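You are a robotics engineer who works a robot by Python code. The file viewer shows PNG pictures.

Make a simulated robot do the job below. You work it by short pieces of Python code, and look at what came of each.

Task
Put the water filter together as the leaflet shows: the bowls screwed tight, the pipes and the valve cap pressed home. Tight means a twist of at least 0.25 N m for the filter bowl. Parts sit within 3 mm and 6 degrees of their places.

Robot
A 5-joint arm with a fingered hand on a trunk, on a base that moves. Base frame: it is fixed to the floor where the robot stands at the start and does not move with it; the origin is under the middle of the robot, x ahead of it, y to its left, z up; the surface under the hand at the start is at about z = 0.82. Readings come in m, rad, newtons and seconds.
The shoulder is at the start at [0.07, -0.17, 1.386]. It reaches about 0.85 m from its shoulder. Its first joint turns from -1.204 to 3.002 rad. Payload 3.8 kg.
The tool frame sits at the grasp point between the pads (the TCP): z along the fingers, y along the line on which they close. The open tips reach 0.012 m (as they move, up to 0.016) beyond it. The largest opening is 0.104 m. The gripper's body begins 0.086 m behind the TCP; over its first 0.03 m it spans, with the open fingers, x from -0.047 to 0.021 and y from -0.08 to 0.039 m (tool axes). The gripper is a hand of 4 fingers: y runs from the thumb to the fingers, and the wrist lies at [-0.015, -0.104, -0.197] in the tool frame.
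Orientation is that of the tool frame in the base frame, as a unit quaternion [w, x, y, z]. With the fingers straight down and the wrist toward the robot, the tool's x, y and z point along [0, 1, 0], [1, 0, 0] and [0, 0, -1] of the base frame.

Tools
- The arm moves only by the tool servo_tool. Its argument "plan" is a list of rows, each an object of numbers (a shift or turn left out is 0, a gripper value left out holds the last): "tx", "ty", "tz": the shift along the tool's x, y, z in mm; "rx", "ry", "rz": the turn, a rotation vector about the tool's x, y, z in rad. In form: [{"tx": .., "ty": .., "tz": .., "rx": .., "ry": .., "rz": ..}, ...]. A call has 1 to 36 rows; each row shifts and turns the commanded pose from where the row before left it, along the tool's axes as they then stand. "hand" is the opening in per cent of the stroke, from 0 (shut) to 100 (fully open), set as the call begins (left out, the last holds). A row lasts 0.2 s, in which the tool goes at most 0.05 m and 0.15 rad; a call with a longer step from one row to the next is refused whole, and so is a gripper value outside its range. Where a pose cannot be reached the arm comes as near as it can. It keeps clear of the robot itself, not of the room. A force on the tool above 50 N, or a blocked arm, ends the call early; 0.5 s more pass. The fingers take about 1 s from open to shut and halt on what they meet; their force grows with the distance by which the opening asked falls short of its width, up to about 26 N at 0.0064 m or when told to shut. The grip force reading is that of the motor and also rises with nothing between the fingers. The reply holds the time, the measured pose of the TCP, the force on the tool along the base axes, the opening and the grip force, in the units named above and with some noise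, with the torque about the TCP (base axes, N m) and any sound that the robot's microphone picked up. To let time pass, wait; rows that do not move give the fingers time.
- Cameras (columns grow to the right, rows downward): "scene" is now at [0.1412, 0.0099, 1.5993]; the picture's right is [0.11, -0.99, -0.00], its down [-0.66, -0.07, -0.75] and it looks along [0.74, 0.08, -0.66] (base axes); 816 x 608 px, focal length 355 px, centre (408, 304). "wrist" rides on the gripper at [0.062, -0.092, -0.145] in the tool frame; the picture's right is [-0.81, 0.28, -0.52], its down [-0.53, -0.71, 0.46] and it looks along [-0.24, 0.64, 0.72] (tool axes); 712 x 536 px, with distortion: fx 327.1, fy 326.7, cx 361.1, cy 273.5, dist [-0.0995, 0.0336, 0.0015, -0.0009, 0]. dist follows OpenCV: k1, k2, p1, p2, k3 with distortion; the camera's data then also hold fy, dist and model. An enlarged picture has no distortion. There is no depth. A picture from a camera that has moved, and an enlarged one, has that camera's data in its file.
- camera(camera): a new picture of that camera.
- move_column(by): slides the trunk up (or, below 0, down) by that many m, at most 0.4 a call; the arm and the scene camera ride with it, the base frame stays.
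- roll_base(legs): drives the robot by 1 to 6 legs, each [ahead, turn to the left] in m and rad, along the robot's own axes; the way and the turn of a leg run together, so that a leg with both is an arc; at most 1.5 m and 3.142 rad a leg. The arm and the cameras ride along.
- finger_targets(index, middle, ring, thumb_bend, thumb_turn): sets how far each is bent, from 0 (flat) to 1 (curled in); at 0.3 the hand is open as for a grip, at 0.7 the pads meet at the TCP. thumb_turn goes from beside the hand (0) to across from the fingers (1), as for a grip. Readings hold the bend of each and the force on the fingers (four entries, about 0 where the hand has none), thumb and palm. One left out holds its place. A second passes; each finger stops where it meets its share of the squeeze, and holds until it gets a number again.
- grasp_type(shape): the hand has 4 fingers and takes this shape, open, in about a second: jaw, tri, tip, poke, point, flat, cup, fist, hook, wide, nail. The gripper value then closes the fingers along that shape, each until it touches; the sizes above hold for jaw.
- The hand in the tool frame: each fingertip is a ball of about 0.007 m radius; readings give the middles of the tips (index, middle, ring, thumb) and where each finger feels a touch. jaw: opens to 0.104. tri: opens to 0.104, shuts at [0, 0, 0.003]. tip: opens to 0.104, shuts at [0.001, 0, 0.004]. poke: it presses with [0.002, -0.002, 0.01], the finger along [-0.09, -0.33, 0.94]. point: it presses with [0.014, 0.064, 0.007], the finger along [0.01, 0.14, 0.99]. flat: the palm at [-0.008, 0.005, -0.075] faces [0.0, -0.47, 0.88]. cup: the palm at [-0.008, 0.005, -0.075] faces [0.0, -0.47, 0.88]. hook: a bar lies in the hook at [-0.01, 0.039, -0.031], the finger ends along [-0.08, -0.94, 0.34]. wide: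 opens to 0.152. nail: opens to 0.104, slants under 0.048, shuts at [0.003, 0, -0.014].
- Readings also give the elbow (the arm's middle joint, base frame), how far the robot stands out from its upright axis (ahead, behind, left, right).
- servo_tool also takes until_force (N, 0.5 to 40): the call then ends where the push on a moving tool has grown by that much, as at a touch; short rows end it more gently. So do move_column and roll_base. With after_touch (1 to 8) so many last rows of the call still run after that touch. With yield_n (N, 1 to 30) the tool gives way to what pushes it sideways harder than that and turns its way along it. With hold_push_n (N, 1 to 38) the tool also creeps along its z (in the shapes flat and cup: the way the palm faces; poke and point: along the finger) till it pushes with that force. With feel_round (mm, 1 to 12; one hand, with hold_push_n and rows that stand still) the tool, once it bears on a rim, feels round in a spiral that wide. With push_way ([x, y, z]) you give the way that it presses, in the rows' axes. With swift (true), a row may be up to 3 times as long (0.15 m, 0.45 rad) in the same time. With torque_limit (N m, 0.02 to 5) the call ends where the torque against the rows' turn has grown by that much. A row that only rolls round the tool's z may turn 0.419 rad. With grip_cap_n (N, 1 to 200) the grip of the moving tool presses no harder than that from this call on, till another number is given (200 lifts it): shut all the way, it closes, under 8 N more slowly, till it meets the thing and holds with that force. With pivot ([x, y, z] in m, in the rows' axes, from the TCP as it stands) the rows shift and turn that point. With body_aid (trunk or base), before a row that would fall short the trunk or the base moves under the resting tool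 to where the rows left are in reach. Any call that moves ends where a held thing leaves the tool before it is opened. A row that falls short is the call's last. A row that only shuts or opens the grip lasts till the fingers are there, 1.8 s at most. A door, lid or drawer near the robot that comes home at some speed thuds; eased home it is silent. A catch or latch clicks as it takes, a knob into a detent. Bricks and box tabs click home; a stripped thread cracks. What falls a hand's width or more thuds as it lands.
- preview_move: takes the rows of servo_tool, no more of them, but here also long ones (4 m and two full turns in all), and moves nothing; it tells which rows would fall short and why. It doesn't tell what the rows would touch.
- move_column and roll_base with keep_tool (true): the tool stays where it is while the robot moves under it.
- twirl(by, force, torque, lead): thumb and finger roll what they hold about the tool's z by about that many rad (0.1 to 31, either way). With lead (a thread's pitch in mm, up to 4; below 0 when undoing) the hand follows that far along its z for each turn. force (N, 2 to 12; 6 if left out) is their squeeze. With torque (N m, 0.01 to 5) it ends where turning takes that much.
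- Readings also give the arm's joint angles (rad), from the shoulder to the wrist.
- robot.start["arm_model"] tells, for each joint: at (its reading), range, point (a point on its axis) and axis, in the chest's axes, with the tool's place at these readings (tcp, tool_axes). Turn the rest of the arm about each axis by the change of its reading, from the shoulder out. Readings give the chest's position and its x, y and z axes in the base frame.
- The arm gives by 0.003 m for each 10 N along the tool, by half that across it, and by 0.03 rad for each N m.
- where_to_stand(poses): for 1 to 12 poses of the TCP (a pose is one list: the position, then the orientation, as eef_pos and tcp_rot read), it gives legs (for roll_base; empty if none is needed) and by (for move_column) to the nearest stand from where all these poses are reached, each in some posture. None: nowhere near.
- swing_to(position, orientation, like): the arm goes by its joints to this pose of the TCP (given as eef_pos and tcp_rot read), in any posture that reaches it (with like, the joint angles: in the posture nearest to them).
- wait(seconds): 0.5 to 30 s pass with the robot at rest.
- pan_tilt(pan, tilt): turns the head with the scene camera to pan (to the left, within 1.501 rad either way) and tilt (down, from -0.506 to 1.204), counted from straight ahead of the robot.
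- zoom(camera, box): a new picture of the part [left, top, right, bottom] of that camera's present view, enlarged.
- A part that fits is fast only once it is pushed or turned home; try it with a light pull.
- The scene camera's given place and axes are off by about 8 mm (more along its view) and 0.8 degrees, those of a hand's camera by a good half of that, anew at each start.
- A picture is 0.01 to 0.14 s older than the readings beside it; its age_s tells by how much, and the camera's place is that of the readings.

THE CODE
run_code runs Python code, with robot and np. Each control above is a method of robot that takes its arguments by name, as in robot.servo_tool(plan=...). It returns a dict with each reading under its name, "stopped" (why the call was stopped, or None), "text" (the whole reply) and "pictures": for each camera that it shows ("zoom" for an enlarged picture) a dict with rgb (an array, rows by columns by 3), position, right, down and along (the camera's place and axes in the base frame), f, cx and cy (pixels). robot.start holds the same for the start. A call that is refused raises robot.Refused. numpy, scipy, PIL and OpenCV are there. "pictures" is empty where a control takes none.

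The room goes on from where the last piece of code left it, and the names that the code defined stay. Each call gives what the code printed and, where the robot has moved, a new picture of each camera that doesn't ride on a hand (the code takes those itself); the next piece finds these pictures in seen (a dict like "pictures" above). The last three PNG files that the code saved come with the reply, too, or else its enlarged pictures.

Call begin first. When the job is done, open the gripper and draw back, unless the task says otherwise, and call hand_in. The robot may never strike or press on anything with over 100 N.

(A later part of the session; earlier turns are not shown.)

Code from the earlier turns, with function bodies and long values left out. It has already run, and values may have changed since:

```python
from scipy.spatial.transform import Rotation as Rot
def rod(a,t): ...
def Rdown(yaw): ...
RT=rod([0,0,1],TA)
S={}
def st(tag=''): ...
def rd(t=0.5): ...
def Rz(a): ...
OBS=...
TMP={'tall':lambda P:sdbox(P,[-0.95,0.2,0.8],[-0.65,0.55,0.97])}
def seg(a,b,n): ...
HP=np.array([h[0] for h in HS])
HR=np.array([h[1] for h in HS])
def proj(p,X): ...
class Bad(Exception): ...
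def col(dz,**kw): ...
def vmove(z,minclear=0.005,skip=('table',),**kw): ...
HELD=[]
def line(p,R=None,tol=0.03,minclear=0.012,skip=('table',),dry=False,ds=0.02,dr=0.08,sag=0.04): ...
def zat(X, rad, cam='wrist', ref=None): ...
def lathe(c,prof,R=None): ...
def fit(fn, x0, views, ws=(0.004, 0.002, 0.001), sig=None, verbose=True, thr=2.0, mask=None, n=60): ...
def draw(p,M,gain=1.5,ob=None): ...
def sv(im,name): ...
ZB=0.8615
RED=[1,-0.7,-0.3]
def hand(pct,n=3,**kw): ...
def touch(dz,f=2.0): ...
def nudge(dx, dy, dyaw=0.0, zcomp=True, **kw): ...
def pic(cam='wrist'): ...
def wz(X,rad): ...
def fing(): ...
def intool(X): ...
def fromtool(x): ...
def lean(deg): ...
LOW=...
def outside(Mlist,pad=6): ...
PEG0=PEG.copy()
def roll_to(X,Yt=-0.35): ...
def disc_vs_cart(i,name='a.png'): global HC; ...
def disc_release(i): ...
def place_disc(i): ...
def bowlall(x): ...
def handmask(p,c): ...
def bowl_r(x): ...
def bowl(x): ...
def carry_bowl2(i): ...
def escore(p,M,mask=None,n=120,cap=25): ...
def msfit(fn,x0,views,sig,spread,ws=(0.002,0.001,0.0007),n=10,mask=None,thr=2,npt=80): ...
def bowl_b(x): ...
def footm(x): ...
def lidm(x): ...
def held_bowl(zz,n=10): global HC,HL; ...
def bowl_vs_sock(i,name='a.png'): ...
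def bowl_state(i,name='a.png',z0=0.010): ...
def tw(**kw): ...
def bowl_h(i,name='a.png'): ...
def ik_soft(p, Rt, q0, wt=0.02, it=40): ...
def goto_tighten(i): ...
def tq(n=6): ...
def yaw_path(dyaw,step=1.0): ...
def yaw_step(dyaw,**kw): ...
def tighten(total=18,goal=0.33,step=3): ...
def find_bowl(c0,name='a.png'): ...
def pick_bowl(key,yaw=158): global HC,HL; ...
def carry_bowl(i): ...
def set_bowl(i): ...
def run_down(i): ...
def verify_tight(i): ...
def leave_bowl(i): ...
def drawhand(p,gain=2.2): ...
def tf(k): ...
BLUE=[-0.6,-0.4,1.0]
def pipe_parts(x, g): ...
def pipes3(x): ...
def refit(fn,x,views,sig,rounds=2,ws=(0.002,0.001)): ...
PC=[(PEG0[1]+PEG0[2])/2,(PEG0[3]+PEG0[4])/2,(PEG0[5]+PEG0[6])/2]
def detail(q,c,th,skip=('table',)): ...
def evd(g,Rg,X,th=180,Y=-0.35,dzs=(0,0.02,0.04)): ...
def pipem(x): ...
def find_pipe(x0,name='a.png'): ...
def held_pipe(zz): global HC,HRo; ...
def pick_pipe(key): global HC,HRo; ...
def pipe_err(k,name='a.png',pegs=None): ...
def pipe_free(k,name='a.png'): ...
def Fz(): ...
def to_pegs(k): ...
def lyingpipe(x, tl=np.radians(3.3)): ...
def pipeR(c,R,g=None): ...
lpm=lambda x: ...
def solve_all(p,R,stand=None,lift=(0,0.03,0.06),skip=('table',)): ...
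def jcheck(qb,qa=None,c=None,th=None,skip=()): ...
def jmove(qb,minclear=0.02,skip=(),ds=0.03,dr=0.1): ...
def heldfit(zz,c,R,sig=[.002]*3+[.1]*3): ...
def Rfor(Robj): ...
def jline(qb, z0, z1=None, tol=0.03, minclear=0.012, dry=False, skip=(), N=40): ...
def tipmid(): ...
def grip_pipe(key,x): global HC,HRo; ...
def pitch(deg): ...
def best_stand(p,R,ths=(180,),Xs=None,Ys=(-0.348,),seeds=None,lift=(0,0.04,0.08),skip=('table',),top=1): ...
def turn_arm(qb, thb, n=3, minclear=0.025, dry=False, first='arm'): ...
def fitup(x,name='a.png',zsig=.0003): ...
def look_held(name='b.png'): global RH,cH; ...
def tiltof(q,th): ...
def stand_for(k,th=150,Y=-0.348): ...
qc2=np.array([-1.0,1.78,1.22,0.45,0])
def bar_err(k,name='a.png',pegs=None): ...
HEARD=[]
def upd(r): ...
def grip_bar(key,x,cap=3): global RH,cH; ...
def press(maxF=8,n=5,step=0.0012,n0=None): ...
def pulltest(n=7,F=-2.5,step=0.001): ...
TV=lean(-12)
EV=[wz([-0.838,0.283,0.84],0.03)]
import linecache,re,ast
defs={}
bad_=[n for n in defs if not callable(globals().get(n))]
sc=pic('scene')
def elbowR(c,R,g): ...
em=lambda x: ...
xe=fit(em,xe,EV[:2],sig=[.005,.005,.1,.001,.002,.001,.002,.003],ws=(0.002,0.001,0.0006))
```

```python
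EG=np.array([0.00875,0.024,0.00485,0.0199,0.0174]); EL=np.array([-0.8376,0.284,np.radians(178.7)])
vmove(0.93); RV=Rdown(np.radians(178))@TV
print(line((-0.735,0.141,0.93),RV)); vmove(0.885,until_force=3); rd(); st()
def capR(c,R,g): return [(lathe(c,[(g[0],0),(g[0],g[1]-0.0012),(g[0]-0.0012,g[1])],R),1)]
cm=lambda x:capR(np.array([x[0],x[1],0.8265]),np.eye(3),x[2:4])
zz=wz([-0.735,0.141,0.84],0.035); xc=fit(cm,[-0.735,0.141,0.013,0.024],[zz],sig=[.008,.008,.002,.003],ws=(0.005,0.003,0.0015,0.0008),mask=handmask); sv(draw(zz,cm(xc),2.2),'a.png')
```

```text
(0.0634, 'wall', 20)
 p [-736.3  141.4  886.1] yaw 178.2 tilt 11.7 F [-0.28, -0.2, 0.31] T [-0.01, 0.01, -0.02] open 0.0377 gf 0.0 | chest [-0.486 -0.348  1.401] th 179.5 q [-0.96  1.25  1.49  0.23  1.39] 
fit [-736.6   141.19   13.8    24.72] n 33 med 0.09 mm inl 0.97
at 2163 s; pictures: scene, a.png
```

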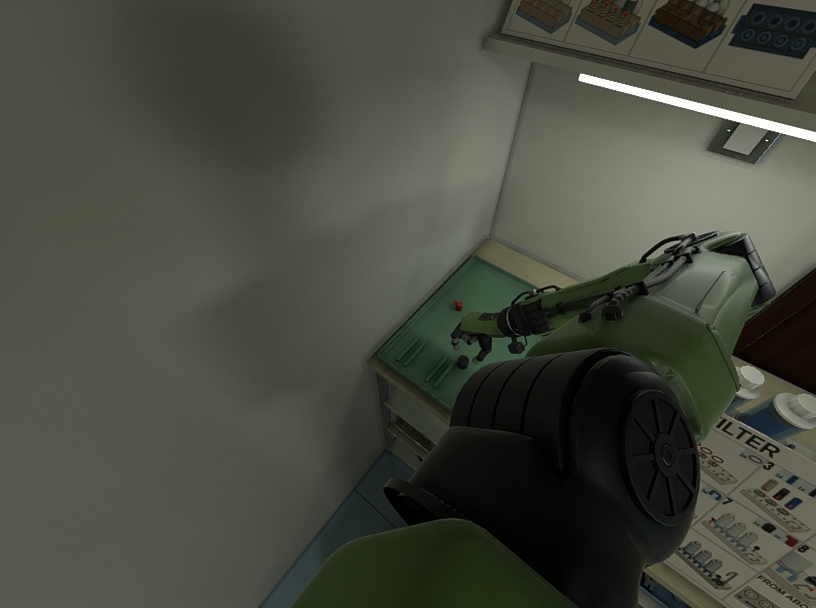

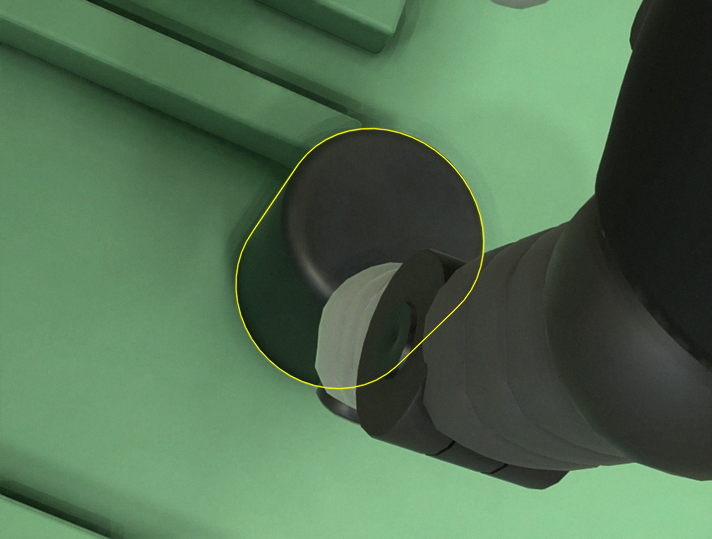

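```python
GC=np.array([0,-0.001,0.0034]); CG=xc[2:4].copy(); LOW.pop('cap')
nudge(*(xc[:2]-fromtool(GC)[:2])); r=touch(fromtool(GC)[2]-0.8435,2.0); print(r['stopped']); rd(); st()
def fitcap(x0,name='a.png'):
    zz=wz([x0[0],x0[1],0.84],0.035); x=fit(cm,x0,[zz],sig=[.005,.005,.0003,.0005],ws=(0.003,0.0015,0.0008),mask=handmask); sv(draw(zz,cm(x),2.2),name)
    print('off',(intool([x[0],x[1],fromtool(GC)[2]])-GC)*1000); return x
xc=fitcap(xc); e=xc[:2]-fromtool(GC)[:2]
if np.linalg.norm(e)>0.0009: nudge(*e); rd(); xc=fitcap(xc)
CG=xc[2:4].copy()
hand(0,9,grip_cap_n=4); rd(); st(); fing(); cH=intool([xc[0],xc[1],0.8265]); RH=S['R'].T.copy(); col(0.014)
HELD[:]=[(cH+RH@[0,0,0.012],0.014)]
def look_obj(model,hpin,name='b.png',rad=0.035,gain=2.0,sig=[.0012]*3+[.05]*3,n=2,hmid=0.012):
    global cH,RH
    rd(); zz=wz(fromtool(cH+RH@[0,0,hmid]),rad); pin=np.array(hpin if np.ndim(hpin) else [0,0,hpin]); P0=fromtool(cH+RH@pin); R0_=S['R']@RH
    def pose(x): R=Rot.from_rotvec(x[3:]).as_matrix()@R0_; return P0+x[:3]-R@pin,R
    f=lambda x:model(*pose(x))
    x=fit(f,np.zeros(6),[zz],sig=sig,ws=(0.003,0.002,0.001,0.0007),mask=handmask,verbose=False); c,R=pose(x); sv(draw(zz,f(x),gain),name)
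    cH=intool(c); RH=S['R'].T@R
    print('t %.0f pin in tool'%S['r']['time_s'],np.round((cH+RH@pin)*1000,1),'ZXY',np.round(np.degrees(Rot.from_matrix(R).as_euler('ZXY')),1),'open %.1f gf %.1f'%(S['r']['opening']*1000,S['r']['gripper_force']),(np.array(S['r']['fingertips'])[[0,3]]*1000).round(1).tolist()); return c,R
capM=lambda c,R:capR(c,R,CG)
look_obj(capM,0.017); upd(robot.wait(seconds=8)); look_obj(capM,0.017,'c.png');
```

```text
None
 p [-737.1  141.4  846.3] yaw 178.2 tilt 11.7 F [0.0, -0.14, -0.44] T [0.0, 0.0, -0.02] open 0.0377 gf 0.0 | chest [-0.487 -0.351  1.36 ] th 179.5 q [-0.96  1.25  1.49  0.23  1.39] 
fit [-735.63  140.77   13.8    24.72] n 27 med 0.08 mm inl 1.00
off [-0.0931 -0.4652 -0.0197]
 p [-737.1  141.3  846.3] yaw 178.2 tilt 11.7 F [0.27, 0.1, -0.04] T [-0.01, 0.02, 0.04] open 0.0231 gf 3.9 | chest [-0.487 -0.351  1.36 ] th 179.5 q [-0.96  1.25  1.49  0.23  1.39] 
  touch [[-0.0005, 0.015, 0.004], None, None, [-0.0004, -0.0129, 0.0035]] ff [4.3, 0.0, 0.0, 0.1, 4.0, 0.0] tips [[-0.2, 20.0, 4.2], [-8.2, -3.1, -54.6], [-25.0, -6.2, -62.2], [-0.2, -18.4, 2.7]]
t 2172 pin in tool [-0.3 -1.4  2.7] ZXY [-0.   0.4  0. ] open 22.9 gf 4.1 [[-0.2, 20.0, 4.2], [-0.2, -18.4, 2.7]]
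t 2180 pin in tool [-0.4 -1.3  2.6] ZXY [-0.   0.4  0.1] open 22.9 gf 3.8 [[-0.2, 20.0, 4.2], [-0.2, -18.4, 2.7]]
at 2180 s; pictures: scene, a.png, b.png, c.png
```

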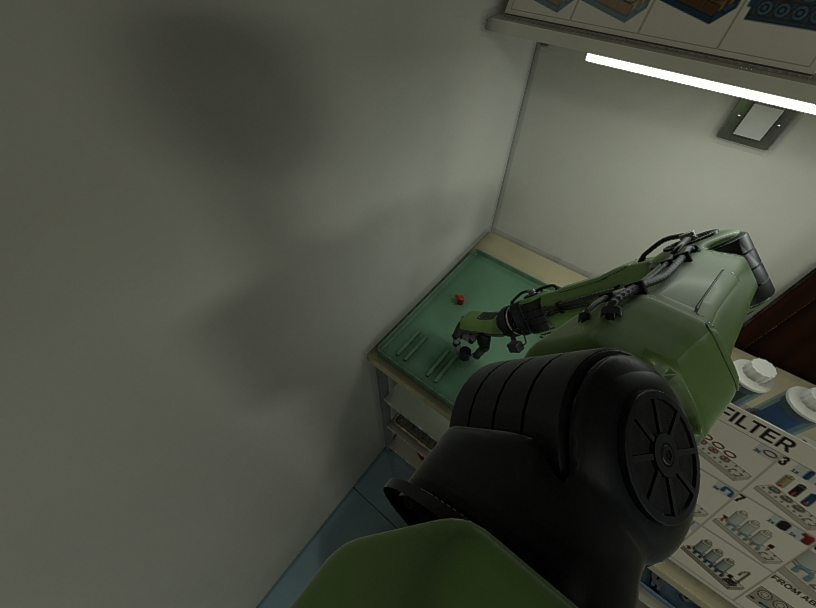

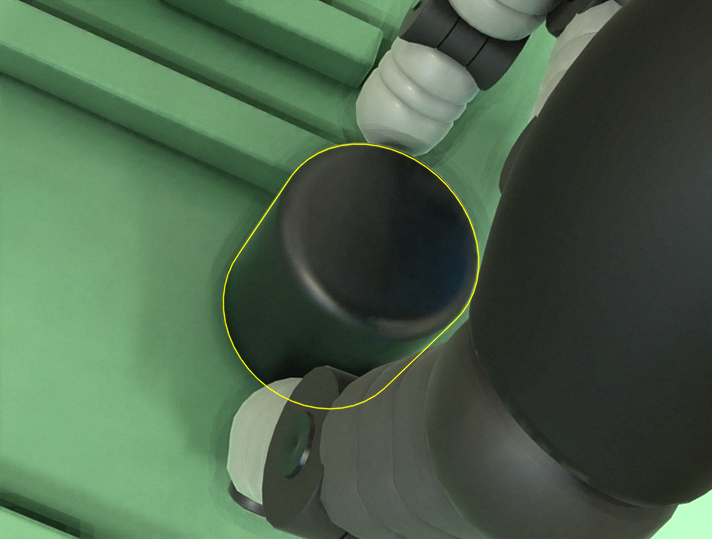

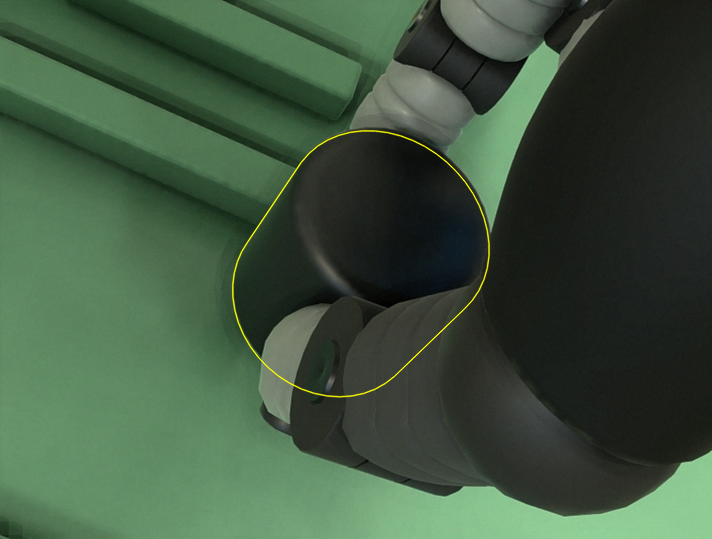

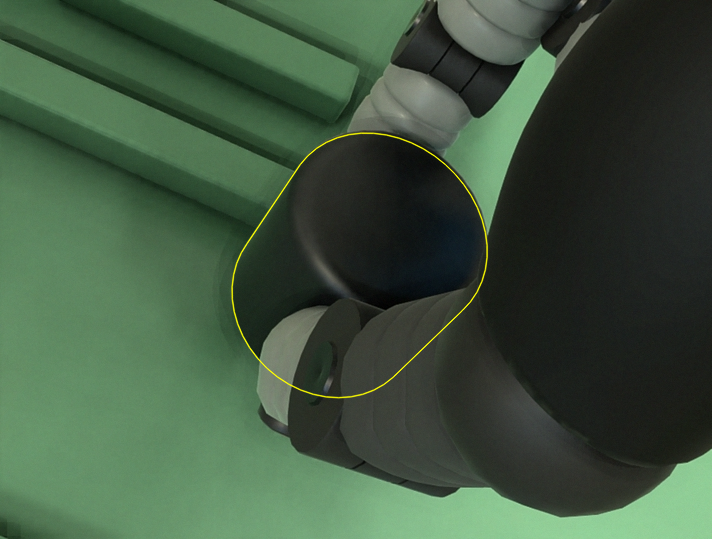

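```python
vmove(0.965); print(line((S['c'][0]-0.33,0.28,1.05),RV)); roll_to(0.09); rd(); st()
RV2=Rdown(np.radians(140))@TV
try:
    print(line((-0.13,0.30,1.02),Rdown(np.radians(160))@TV,dry=True))
    print(line((-0.13,0.30,1.02),Rdown(np.radians(160))@TV)); st()
    print(line((-0.085,0.335,0.985),RV2)); st()
    print(line((PEG0[7][0]+0.002,PEG0[7][1],0.97),RV2)); st()
    vmove(0.925,minclear=0.008,until_force=3); rd(); st()
    w=pic('wrist'); sv(np.clip(w['rgb']*1.5,0,255).astype(np.uint8),'c.png')
except Bad as e: print('BAD',e)
```

```text
(0.0788, 'shelf', 31)
 p [-240.8  274.7 1050.2] yaw 178.6 tilt 12.5 F [0.0, 0.17, -0.47] T [-0.01, 0.01, 0.01] open 0.0229 gf 4.2 | chest [ 0.095 -0.351  1.441] th -179.8 q [-0.91  1.57  1.02  0.7   1.73] 
((0.0151, 'tall', 0), np.float64(1.4412), np.float64(1.4855), array([-0.882 ,  1.2677,  0.9775,  0.539 ,  1.6724]))
(0.0151, 'tall', 0)
 p [-129.6  297.8 1002.4] yaw 160.3 tilt 11.7 F [-0.3, -0.4, -0.8] T [0.0, 0.02, 0.01] open 0.0229 gf 4.0 | chest [ 0.096 -0.35   1.485] th -179.8 q [-0.88  1.26  0.99  0.52  1.66] 
BAD clearance (0.0095, 'tall', 1)
at 2195 s; pictures: scene
```

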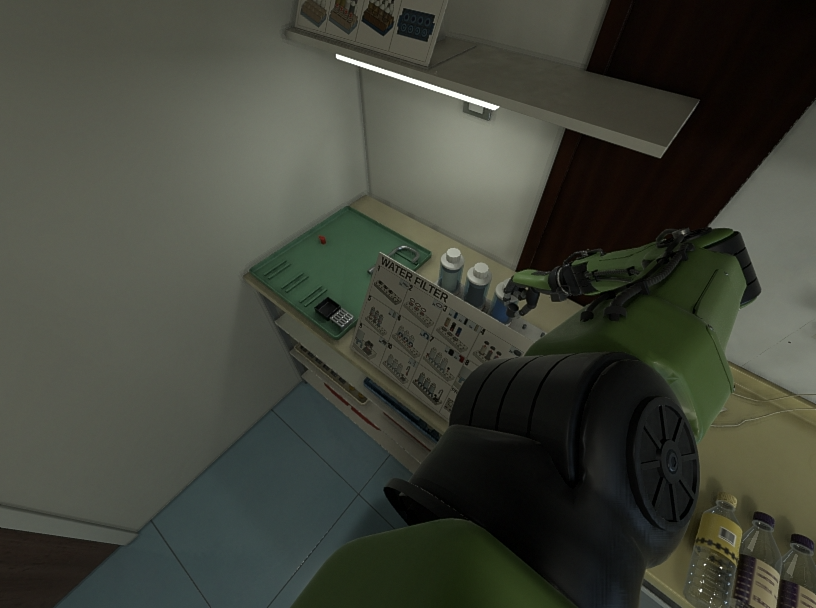

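```python
print(line((-0.085,0.305,0.975),Rdown(np.radians(155))@TV)); st()
print(line((-0.082,0.35,0.965),RV2)); st()
print(line((PEG0[7][0]+0.002,PEG0[7][1],0.96),RV2)); st()
vmove(0.925,minclear=0.008,until_force=3); rd(); st()
w=pic('wrist'); sv(np.clip(w['rgb']*1.5,0,255).astype(np.uint8),'c.png')
c,R=look_obj(capM,0.017,rad=0.05,gain=1.5)
```

```text
(0.0184, 'tall', 0)
 p [-85.5 306.5 975.2] yaw 155.0 tilt 12.4 F [0.1, 0.2, -0.4] T [-0.02, 0.01, -0.05] open 0.0229 gf 4.3 | chest [ 0.095 -0.35   1.48 ] th -179.8 q [-0.85  1.16  0.89  0.57  1.63] 
(0.0221, 'tall', 1)
 p [-82.  348.8 966.5] yaw 140.0 tilt 11.8 F [-0.7, 0.6, 0.0] T [0.02, -0.01, 0.0] open 0.0229 gf 4.1 | chest [ 0.096 -0.352  1.466] th -179.8 q [-0.83  1.17  0.84  0.44  1.84] 
(0.0211, 'tall', 1)
 p [-94.6 374.7 960.4] yaw 140.0 tilt 11.9 F [0.5, -0.8, -0.3] T [0.0, 0.0, 0.01] open 0.0229 gf 3.7 | chest [ 0.096 -0.352  1.426] th -179.8 q [-0.85  1.24  0.78  0.51  1.92] 
 p [-94.6 375.2 924.8] yaw 139.9 tilt 11.9 F [0.13, -0.37, 0.04] T [-0.03, -0.01, 0.0] open 0.0229 gf 3.8 | chest [ 0.095 -0.352  1.392] th -179.8 q [-0.85  1.24  0.78  0.51  1.92] 
t 2207 pin in tool [-0.5 -1.2  2.5] ZXY [-38.3   0.1   0.3] open 22.9 gf 4.0 [[-0.2, 20.0, 4.2], [0.2, -17.8, 2.9]]
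at 2207 s; pictures: scene, c.png, b.png
```

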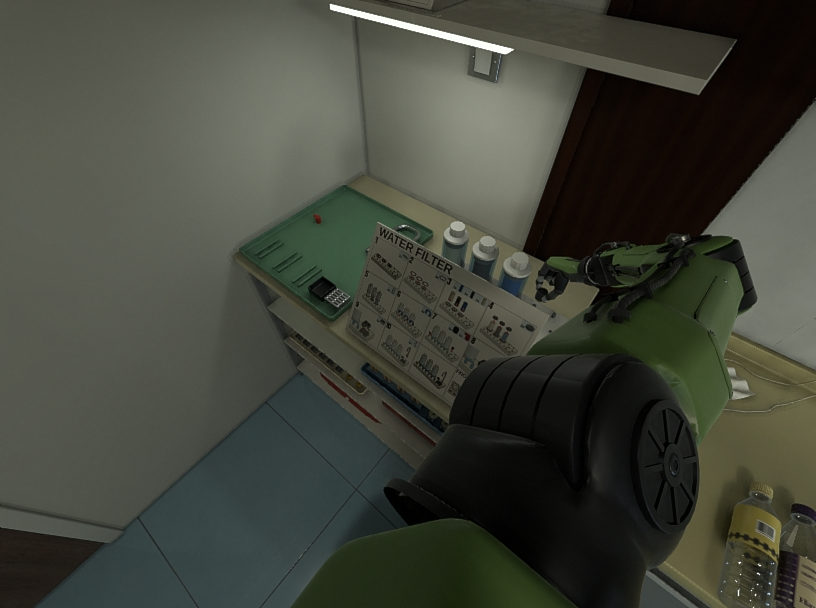

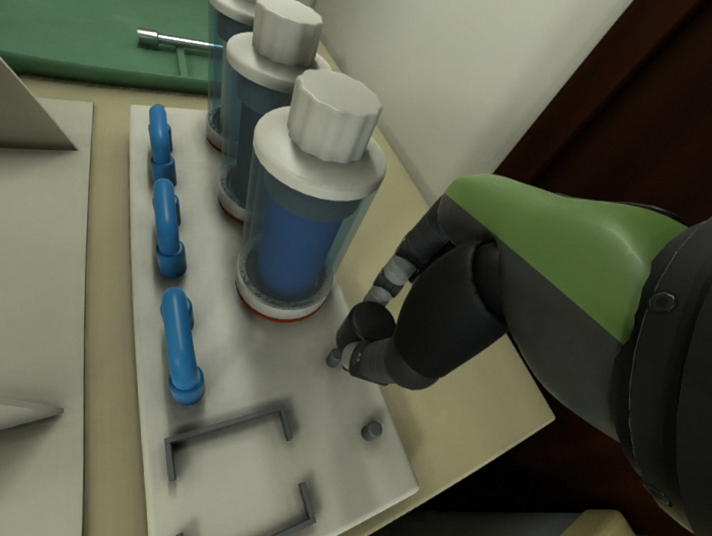

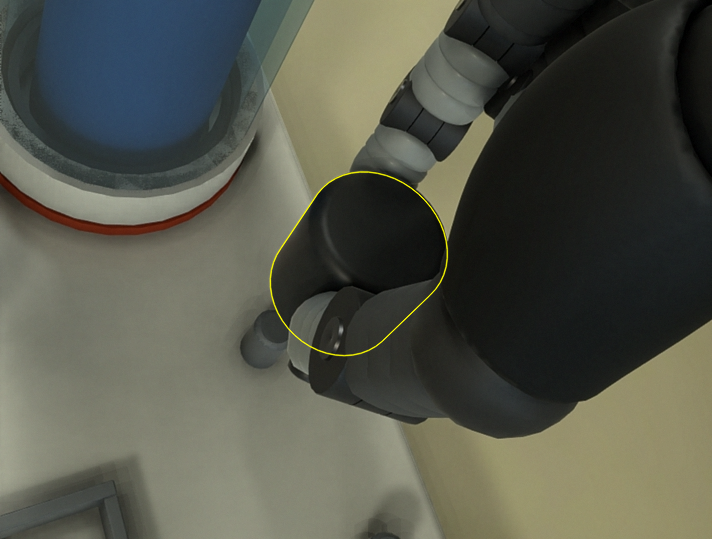

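```python
PEGP=[(0.00493,0),(0.00493,0.0127),(0.003,0.0147)]
pegm=lambda x:[(lathe(np.array([x[0],x[1],ZB-0.0007]),PEGP),1)]
def fitpeg(zz,xy,occ=(),pad=3):
    return fit(pegm,xy,[zz],sig=[.005,.005],ws=(0.004,0.002,0.001,0.0007),mask=lambda p,c_:outside(occ,pad)(p,c_)&handmask(p,c_),n=60,thr=1.0)
zz=wz([-0.075,0.375,0.875],0.05); M=capM(c,R)
g7=fitpeg(zz,PEG0[7]+[0.001,0],M); g8=fitpeg(zz,PEG0[8]+[0.001,0],M); sv(draw(zz,M+pegm(g7)+pegm(g8),2.0),'a.png'); print('err',(g7-c[:2])*1000, g8-g7, c)
FRV=[wz([-0.048,0.30,0.865],0.06)]; sv(np.clip(FRV[0]['rgb']*1.6,0,255).astype(np.uint8),'c.png')
```

```text
fit [-97.96 372.6 ] n 39 med 0.05 mm inl 0.97
fit [-45.39 378.58] n 50 med 0.08 mm inl 1.00
err [-4.3028 -1.8214] [0.0526 0.006 ] [-0.0937  0.3744  0.9053]
at 2207 s; pictures: a.png, c.png
```

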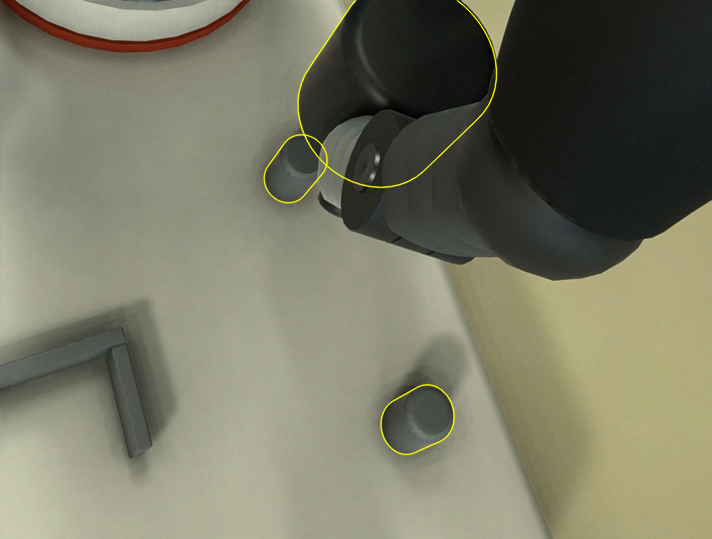

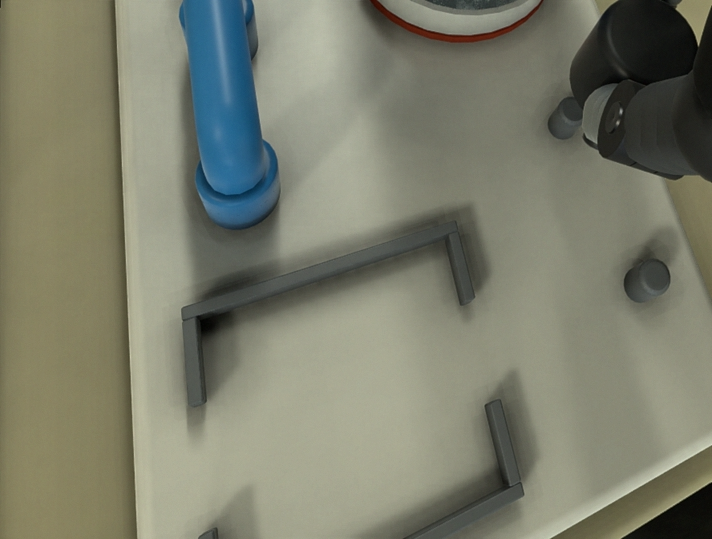

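```python
D78=g8-g7; FR8=g8.copy()
def cap_err():
    c,R=look_obj(capM,0.017,rad=0.04,gain=1.6); M=capM(c,R); zz=wz([-0.075,0.375,0.875],0.05)
    g8=fitpeg(zz,FR8,M); e=g8-D78-c[:2]
    try: g7=fitpeg(zz,g8-D78,M); print('direct',(g7-c[:2])*1000)
    except Bad: g7=g8-D78
    sv(draw(zz,M+pegm(g7)+pegm(g8),2.0),'a.png'); print('err',e*1000,'above peg %.1f'%((c[2]-ZB-0.014)*1000)); return e
nudge(*(g7-c[:2])); vmove(S['p'][2]-0.012,until_force=3); e=cap_err()
if np.linalg.norm(e)>0.0006: nudge(*e)
vmove(S['p'][2]-0.012,until_force=3); e=cap_err()
if np.linalg.norm(e)>0.0007: nudge(*e); e=cap_err()
```

```text
t 2210 pin in tool [-0.5 -1.2  2.4] ZXY [-38.4   0.2   0.3] open 22.9 gf 3.6 [[-0.2, 20.0, 4.2], [0.2, -17.8, 2.9]]
fit [-43.8  377.67] n 52 med 0.04 mm inl 0.96
fit [-96.57 371.58] n 16 med 0.02 mm inl 1.00
direct [0.2514 1.2892]
err [0.4431 1.4089] above peg 18.7
t 2213 pin in tool [-0.5 -1.2  2.4] ZXY [-38.4  -0.1   0. ] open 22.9 gf 3.6 [[-0.2, 20.0, 4.2], [0.2, -17.8, 2.9]]
fit [-44.55 378.07] n 53 med 0.03 mm inl 0.98
err [ 0.032  -0.4736] above peg 6.5
at 2213 s; pictures: scene, b.png, a.png
```

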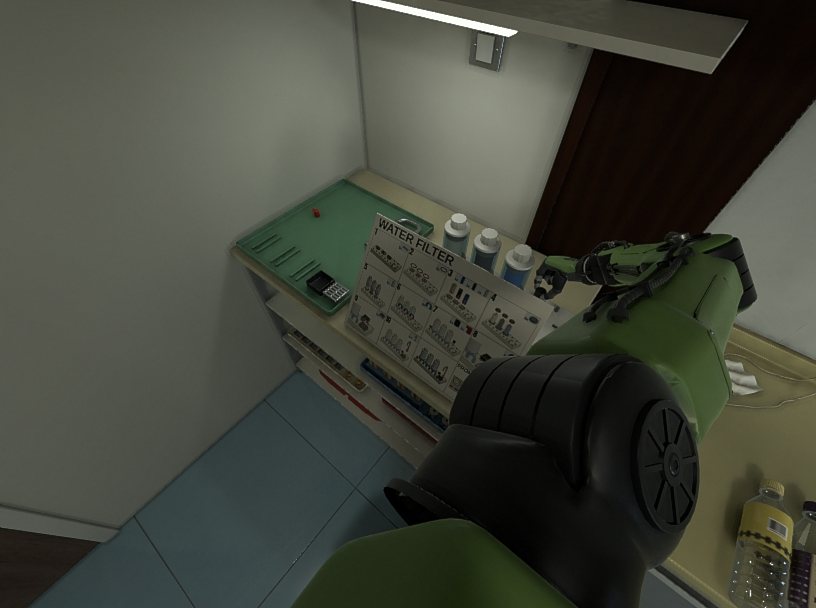

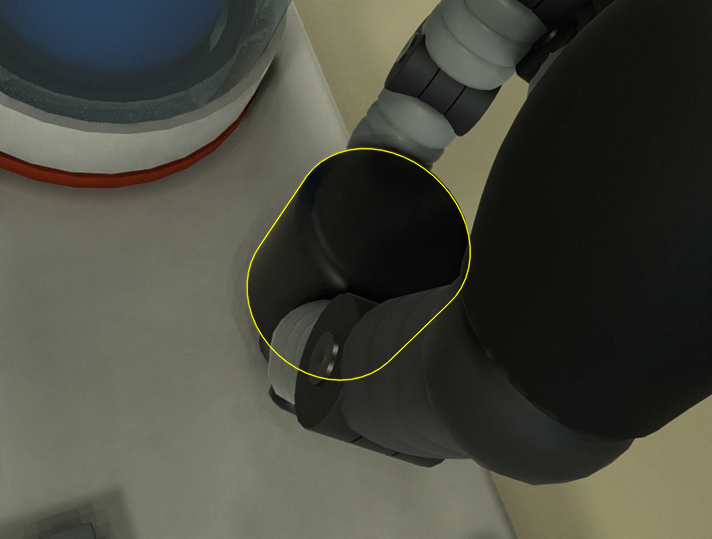

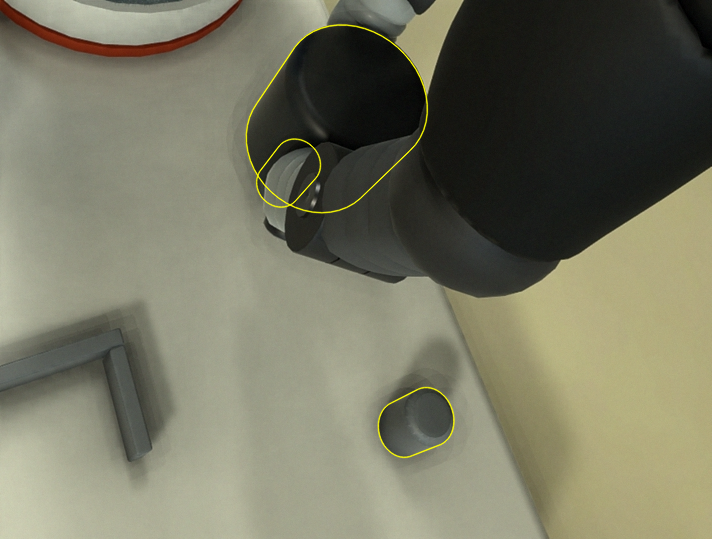

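```python
for k in range(3):
    h=fromtool(cH)[2]-ZB+0.0005
    r=touch(h,2.5); print(r['stopped']); rd(); st(); c,R=look_obj(capM,0.017,rad=0.04,gain=1.6); print('underside above base mm',(c[2]-ZB)*1000)
    if c[2]-ZB<0.001 or Fz()>1.2: break
print(HEARD[-2:])
```

```text
None
 p [-98.6 373.  880.9] yaw 139.8 tilt 12.0 F [0.0, 0.55, 0.54] T [0.01, 0.01, -0.02] open 0.0229 gf 4.2 | chest [ 0.096 -0.352  1.346] th -179.8 q [-0.85  1.25  0.79  0.49  1.92] 
t 2216 pin in tool [-0.6 -1.2  2.4] ZXY [-38.4  -0.3   0.2] open 22.9 gf 4.4 [[-0.1, 19.1, 3.9], [-0.1, -19.3, 3.7]]
underside above base mm -0.04469088870562299
[(2086.6, 'snap')]
at 2216 s; pictures: scene, b.png
```

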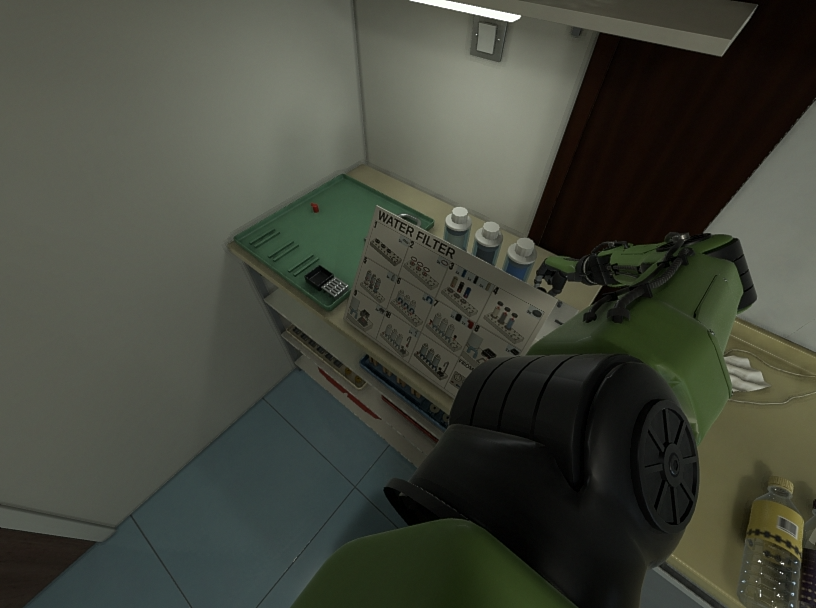

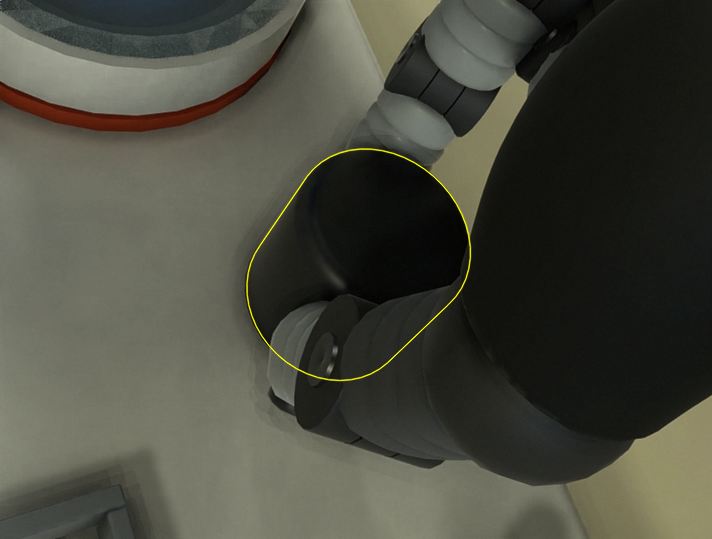

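```python
n0=len(HEARD); hand(0,4,grip_cap_n=9); rd(); st()
h=press(n0=n0,n=6); print(h); fing()
if h: print(pulltest(n=8)); fing()
zz=wz([-0.09,0.375,0.875],0.04); sv(np.clip(zz['rgb']*1.8,0,255).astype(np.uint8),'a.png')
```

```text
p [-98.6 373.1 880.8] yaw 139.9 tilt 12.0 F [0.12, 0.36, 0.03] T [0.04, 0.0, 0.01] open 0.022 gf 8.8 | chest [ 0.096 -0.352  1.346] th -179.8 q [-0.85  1.25  0.79  0.49  1.92] 
 p [-97.7 373.9 881.5] yaw 139.8 tilt 11.9 F [-1.02, 0.69, 2.21] T [0.03, -0.01, 0.01] open 0.0221 gf 8.3 | chest [ 0.097 -0.352  1.346] th -179.8 q [-0.85  1.25  0.79  0.49  1.92] 
 p [-97.8 373.9 881.2] yaw 139.8 tilt 11.9 F [-1.52, 0.19, 4.72] T [-0.01, 0.0, 0.0] open 0.0225 gf 8.7 | chest [ 0.097 -0.353  1.346] th -179.8 q [-0.85  1.25  0.79  0.49  1.92] 
 p [-98.9 373.5 879.1] yaw 140.0 tilt 11.8 F [-1.67, 0.91, 7.01] T [-0.02, 0.01, 0.03] open 0.0229 gf 9.3 | chest [ 0.096 -0.354  1.343] th -179.8 q [-0.85  1.25  0.79  0.5   1.92] 
   >> heard : snap
 p [-98.9 373.  878.8] yaw 140.0 tilt 11.9 F [-1.41, 0.73, 9.29] T [0.0, 0.01, 0.02] open 0.023 gf 9.3 | chest [ 0.096 -0.354  1.343] th -179.8 q [-0.85  1.25  0.79  0.5   1.92] 
[(2221.1, 'snap')]
  touch [[-0.0002, 0.0145, 0.0039], None, None, [0.0001, -0.0145, 0.0023]] ff [10.0, 0.0, 0.1, 0.0, 11.4, 0.1] tips [[-1.0, 18.9, 4.4], [-8.3, -1.7, -57.9], [-25.3, -3.3, -66.4], [0.3, -18.6, 2.7]]
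 p [-99.  373.1 878.9] yaw 140.0 tilt 11.8 F [-1.94, 1.3, 8.32] T [-0.03, -0.04, 0.01] open 0.023 gf 9.3 | chest [ 0.096 -0.354  1.343] th -179.8 q [-0.85  1.25  0.79  0.5   1.92] 
 p [-98.9 373.1 879.1] yaw 140.1 tilt 12.0 F [-0.69, 0.57, 6.23] T [0.01, 0.01, -0.01] open 0.023 gf 8.6 | chest [ 0.096 -0.353  1.342] th -179.8 q [-0.85  1.25  0.79  0.5   1.93] 
 p [-98.9 372.9 879.4] yaw 139.8 tilt 11.8 F [0.13, 0.95, 3.66] T [-0.02, -0.02, 0.03] open 0.0229 gf 9.3 | chest [ 0.096 -0.352  1.344] th -179.8 q [-0.85  1.25  0.79  0.49  1.92] 
 p [-98.5 372.8 880.5] yaw 140.0 tilt 11.9 F [-0.77, 2.56, 1.61] T [0.04, -0.01, 0.01] open 0.0229 gf 9.3 | chest [ 0.096 -0.352  1.344] th -179.8 q [-0.85  1.25  0.79  0.5   1.92] 
 p [-98.5 372.8 880.6] yaw 140.0 tilt 11.9 F [-0.52, 2.17, 1.19] T [0.05, 0.0, 0.02] open 0.0229 gf 8.4 | chest [ 0.096 -0.352  1.344] th -179.8 q [-0.85  1.25  0.79  0.5   1.92] 
 p [-98.4 372.4 881. ] yaw 139.9 tilt 11.9 F [0.83, 1.17, -1.19] T [0.01, -0.04, 0.01] open 0.0224 gf 9.1 | chest [ 0.096 -0.351  1.348] th -179.8 q [-0.85  1.25  0.8   0.49  1.92] 
 p [-98.2 372.6 881.6] yaw 140.0 tilt 11.9 F [-0.11, 1.31, -2.9] T [-0.02, 0.0, -0.01] open 0.0223 gf 9.2 | chest [ 0.096 -0.351  1.348] th -179.8 q [-0.85  1.25  0.8   0.49  1.92] 
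True
  touch [[-0.001, 0.0136, 0.0039], None, None, [-0.0001, -0.0129, 0.0025]] ff [7.9, 0.0, 0.1, 0.1, 8.1, 0.0] tips [[-1.0, 18.9, 4.4], [-8.3, -1.7, -57.9], [-25.3, -3.3, -66.4], [0.5, -19.8, 2.8]]
at 2229 s; pictures: scene, a.png
```

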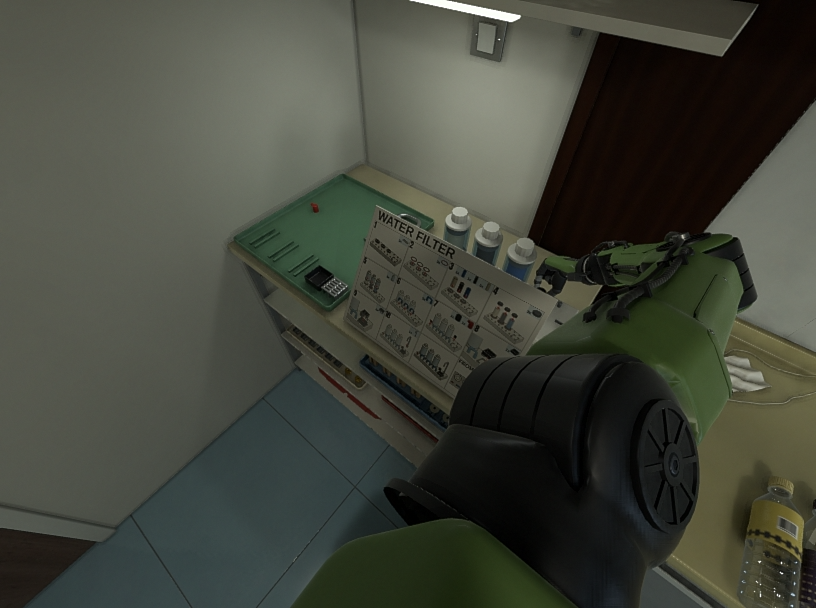

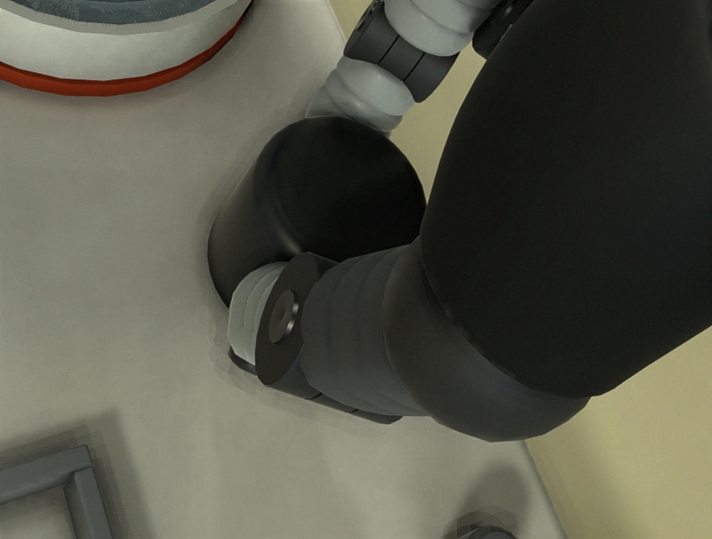

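```python
col(-0.001); hand(38,6); rd(); HELD[:]=[]; vmove(0.95,minclear=0.004,until_force=2.5); st()
LOW['valve']=([-0.112,0.359,0.8],[-0.084,0.387,0.886]); rd()
FRV.append(wz([-0.048,0.30,0.865],0.06))
print(line((-0.06,0.345,0.94),Rdown(np.radians(165)))); rd(); st()
FRV.append(wz([-0.048,0.30,0.865],0.06)); sv(np.clip(FRV[-1]['rgb']*1.6,0,255).astype(np.uint8),'a.png')
FRW=pic('wrist'); sv(np.clip(FRW['rgb']*1.5,0,255).astype(np.uint8),'b.png')
```

```text
p [-98.4 374.1 948.7] yaw 139.9 tilt 11.9 F [0.6, 0.2, -0.2] T [0.02, -0.02, -0.01] open 0.0394 gf 0.1 | chest [ 0.095 -0.351  1.414] th -179.8 q [-0.85  1.25  0.79  0.5   1.92] 
(0.0149, 'tall', 2)
 p [-60.8 344.5 940.1] yaw 165.1 tilt 0.3 F [-0.06, 0.0, -0.18] T [0.01, 0.02, 0.02] open 0.0394 gf 0.1 | chest [ 0.096 -0.351  1.439] th -179.8 q [-0.88  1.18  0.82  0.57  1.39]
at 2242 s; pictures: scene, a.png, b.png
```

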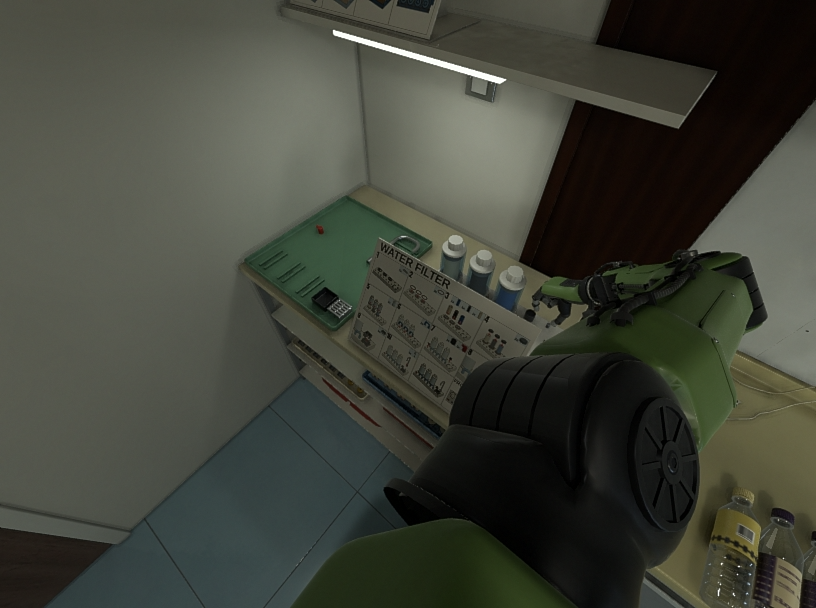

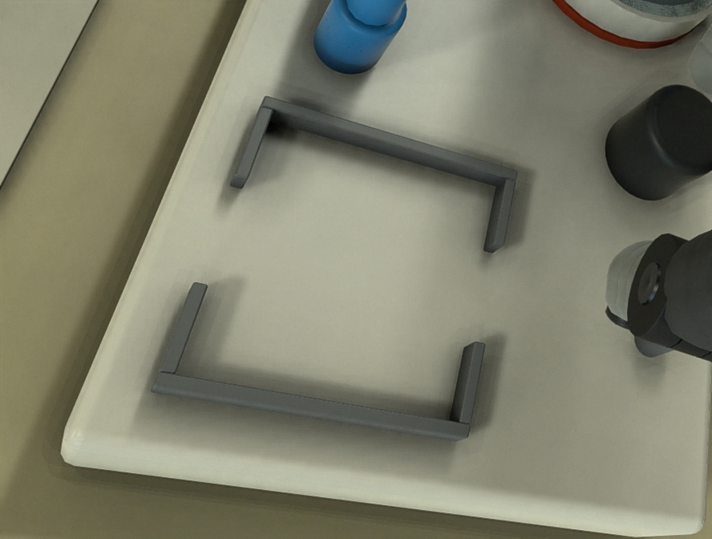

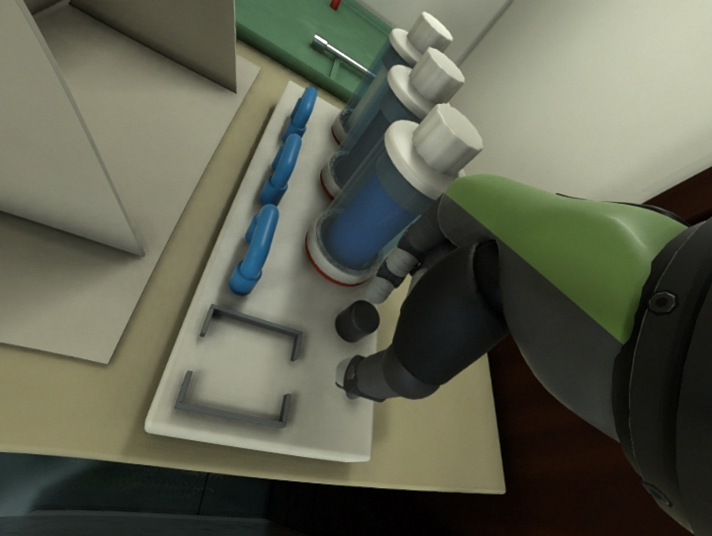

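```python
hand(26,5)
ax=np.array([0,0.6018,0.7986]); e1=np.array([1.0,0,0]); e2=np.cross(ax,e1)
WR=np.array([np.array([-0.015,-0.054,-0.130])-ax*t+0.034*(np.cos(a)*e1+np.sin(a)*e2) for t in (0,0.02,0.04,0.06,0.08) for a in np.linspace(0,2*np.pi,24,endpoint=False)])
def pipepts(k):
    c=np.array([*PC[k][:2]+[0.0005,0.001],ZB]); P=[];r=[]
    for s in (-1,1):
        for h in (0.008,0.016): P.append(c+[s*0.0225,0,h]); r.append(0.009)
        for h in (0.026,0.032): P.append(c+[s*0.0225,0,h]); r.append(0.0065)
    for x_ in np.linspace(-0.019,0.019,7): P.append(c+[x_,0,0.039]); r.append(0.007)
    return np.array(P),np.array(r)
def handclear(p,R,k=0,lifts=np.arange(0,0.17,0.01)):
    out={}
    for dz in lifts:
        keep=[i for i in range(len(HP)) if i not in (25,26,27)]
        H=np.vstack([HP[keep],WR])@R.T+p+[0,0,dz]; r=np.r_[HR[keep],np.zeros(len(WR))]; idx=keep+[100]*len(WR)
        PP,pr=pipepts(k)
        for nm,d in (('tall',TMP['tall'](H)-r),('leaf',OBS['leaf'](H)-r),('fin',OBS['stand'](H)-r),('pipe',(np.linalg.norm(H[:,None]-PP[None],axis=-1)-pr).min(1)-r)):
            out[nm]=min(out.get(nm,(9,)),(round(d.min()*1000,1),idx[d.argmin()]))
    return out
def spoutclear(R,hp):
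    F=np.vstack([seg(HP[0],HP[1],8)]); r=np.linspace(0.007,0.0095,8); P=(F-GC)@R.T+[0,0,hp]
    Sx=np.array([[-t,0,EG[3]] for t in np.linspace(0.005,0.0154,6)]); return round(((np.linalg.norm(P[:,None]-Sx[None],axis=-1)).min(1)-r-EG[2]).min()*1000,1)
for yaw in (215,222,230,238):
    for ln in (14,18,22,26):
        R=Rdown(np.radians(yaw))@lean(ln); p=np.array([*PEG0[0]+[0.0005,0.001],ZB+0.0115])-R@GC
        print(yaw,ln,handclear(p,R),'spout',spoutclear(R,0.0115))
```

```text
215 14 {'tall': (np.float64(3.5), 23), 'leaf': (9,), 'fin': (9,), 'pipe': (np.float64(3.8), 14)} spout 2.4
215 18 {'tall': (9,), 'leaf': (9,), 'fin': (9,), 'pipe': (np.float64(1.1), 14)} spout 2.6
215 22 {'tall': (9,), 'leaf': (9,), 'fin': (9,), 'pipe': (np.float64(-1.5), 14)} spout 2.7
215 26 {'tall': (9,), 'leaf': (9,), 'fin': (9,), 'pipe': (np.float64(-4.1), 14)} spout 2.8
222 14 {'tall': (np.float64(-0.7), 23), 'leaf': (9,), 'fin': (9,), 'pipe': (np.float64(7.0), 14)} spout 4.2
222 18 {'tall': (np.float64(5.6), 23), 'leaf': (9,), 'fin': (9,), 'pipe': (np.float64(4.1), 14)} spout 4.3
222 22 {'tall': (9,), 'leaf': (9,), 'fin': (9,), 'pipe': (np.float64(1.2), 14)} spout 4.4
222 26 {'tall': (9,), 'leaf': (9,), 'fin': (9,), 'pipe': (np.float64(-1.6), 14)} spout 4.5
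230 14 {'tall': (np.float64(-4.7), 100), 'leaf': (9,), 'fin': (9,), 'pipe': (9,)} spout 6.1
230 18 {'tall': (np.float64(0.1), 23), 'leaf': (9,), 'fin': (9,), 'pipe': (np.float64(8.3), 14)} spout 6.2
230 22 {'tall': (np.float64(6.1), 23), 'leaf': (9,), 'fin': (9,), 'pipe': (np.float64(5.3), 14)} spout 6.3
230 26 {'tall': (np.float64(7.1), 100), 'leaf': (9,), 'fin': (9,), 'pipe': (np.float64(2.4), 14)} spout 6.4
238 14 {'tall': (np.float64(-11.5), 100), 'leaf': (9,), 'fin': (9,), 'pipe': (9,)} spout 7.8
238 18 {'tall': (np.float64(-4.5), 23), 'leaf': (9,), 'fin': (9,), 'pipe': (9,)} spout 7.9
238 22 {'tall': (np.float64(-0.2), 23), 'leaf': (9,), 'fin': (9,), 'pipe': (9,)} spout 7.9
238 26 {'tall': (np.float64(0.6), 100), 'leaf': (9,), 'fin': (9,), 'pipe': (np.float64(7.1), 14)} spout 8.0
at 2244 s; pictures: scene
```

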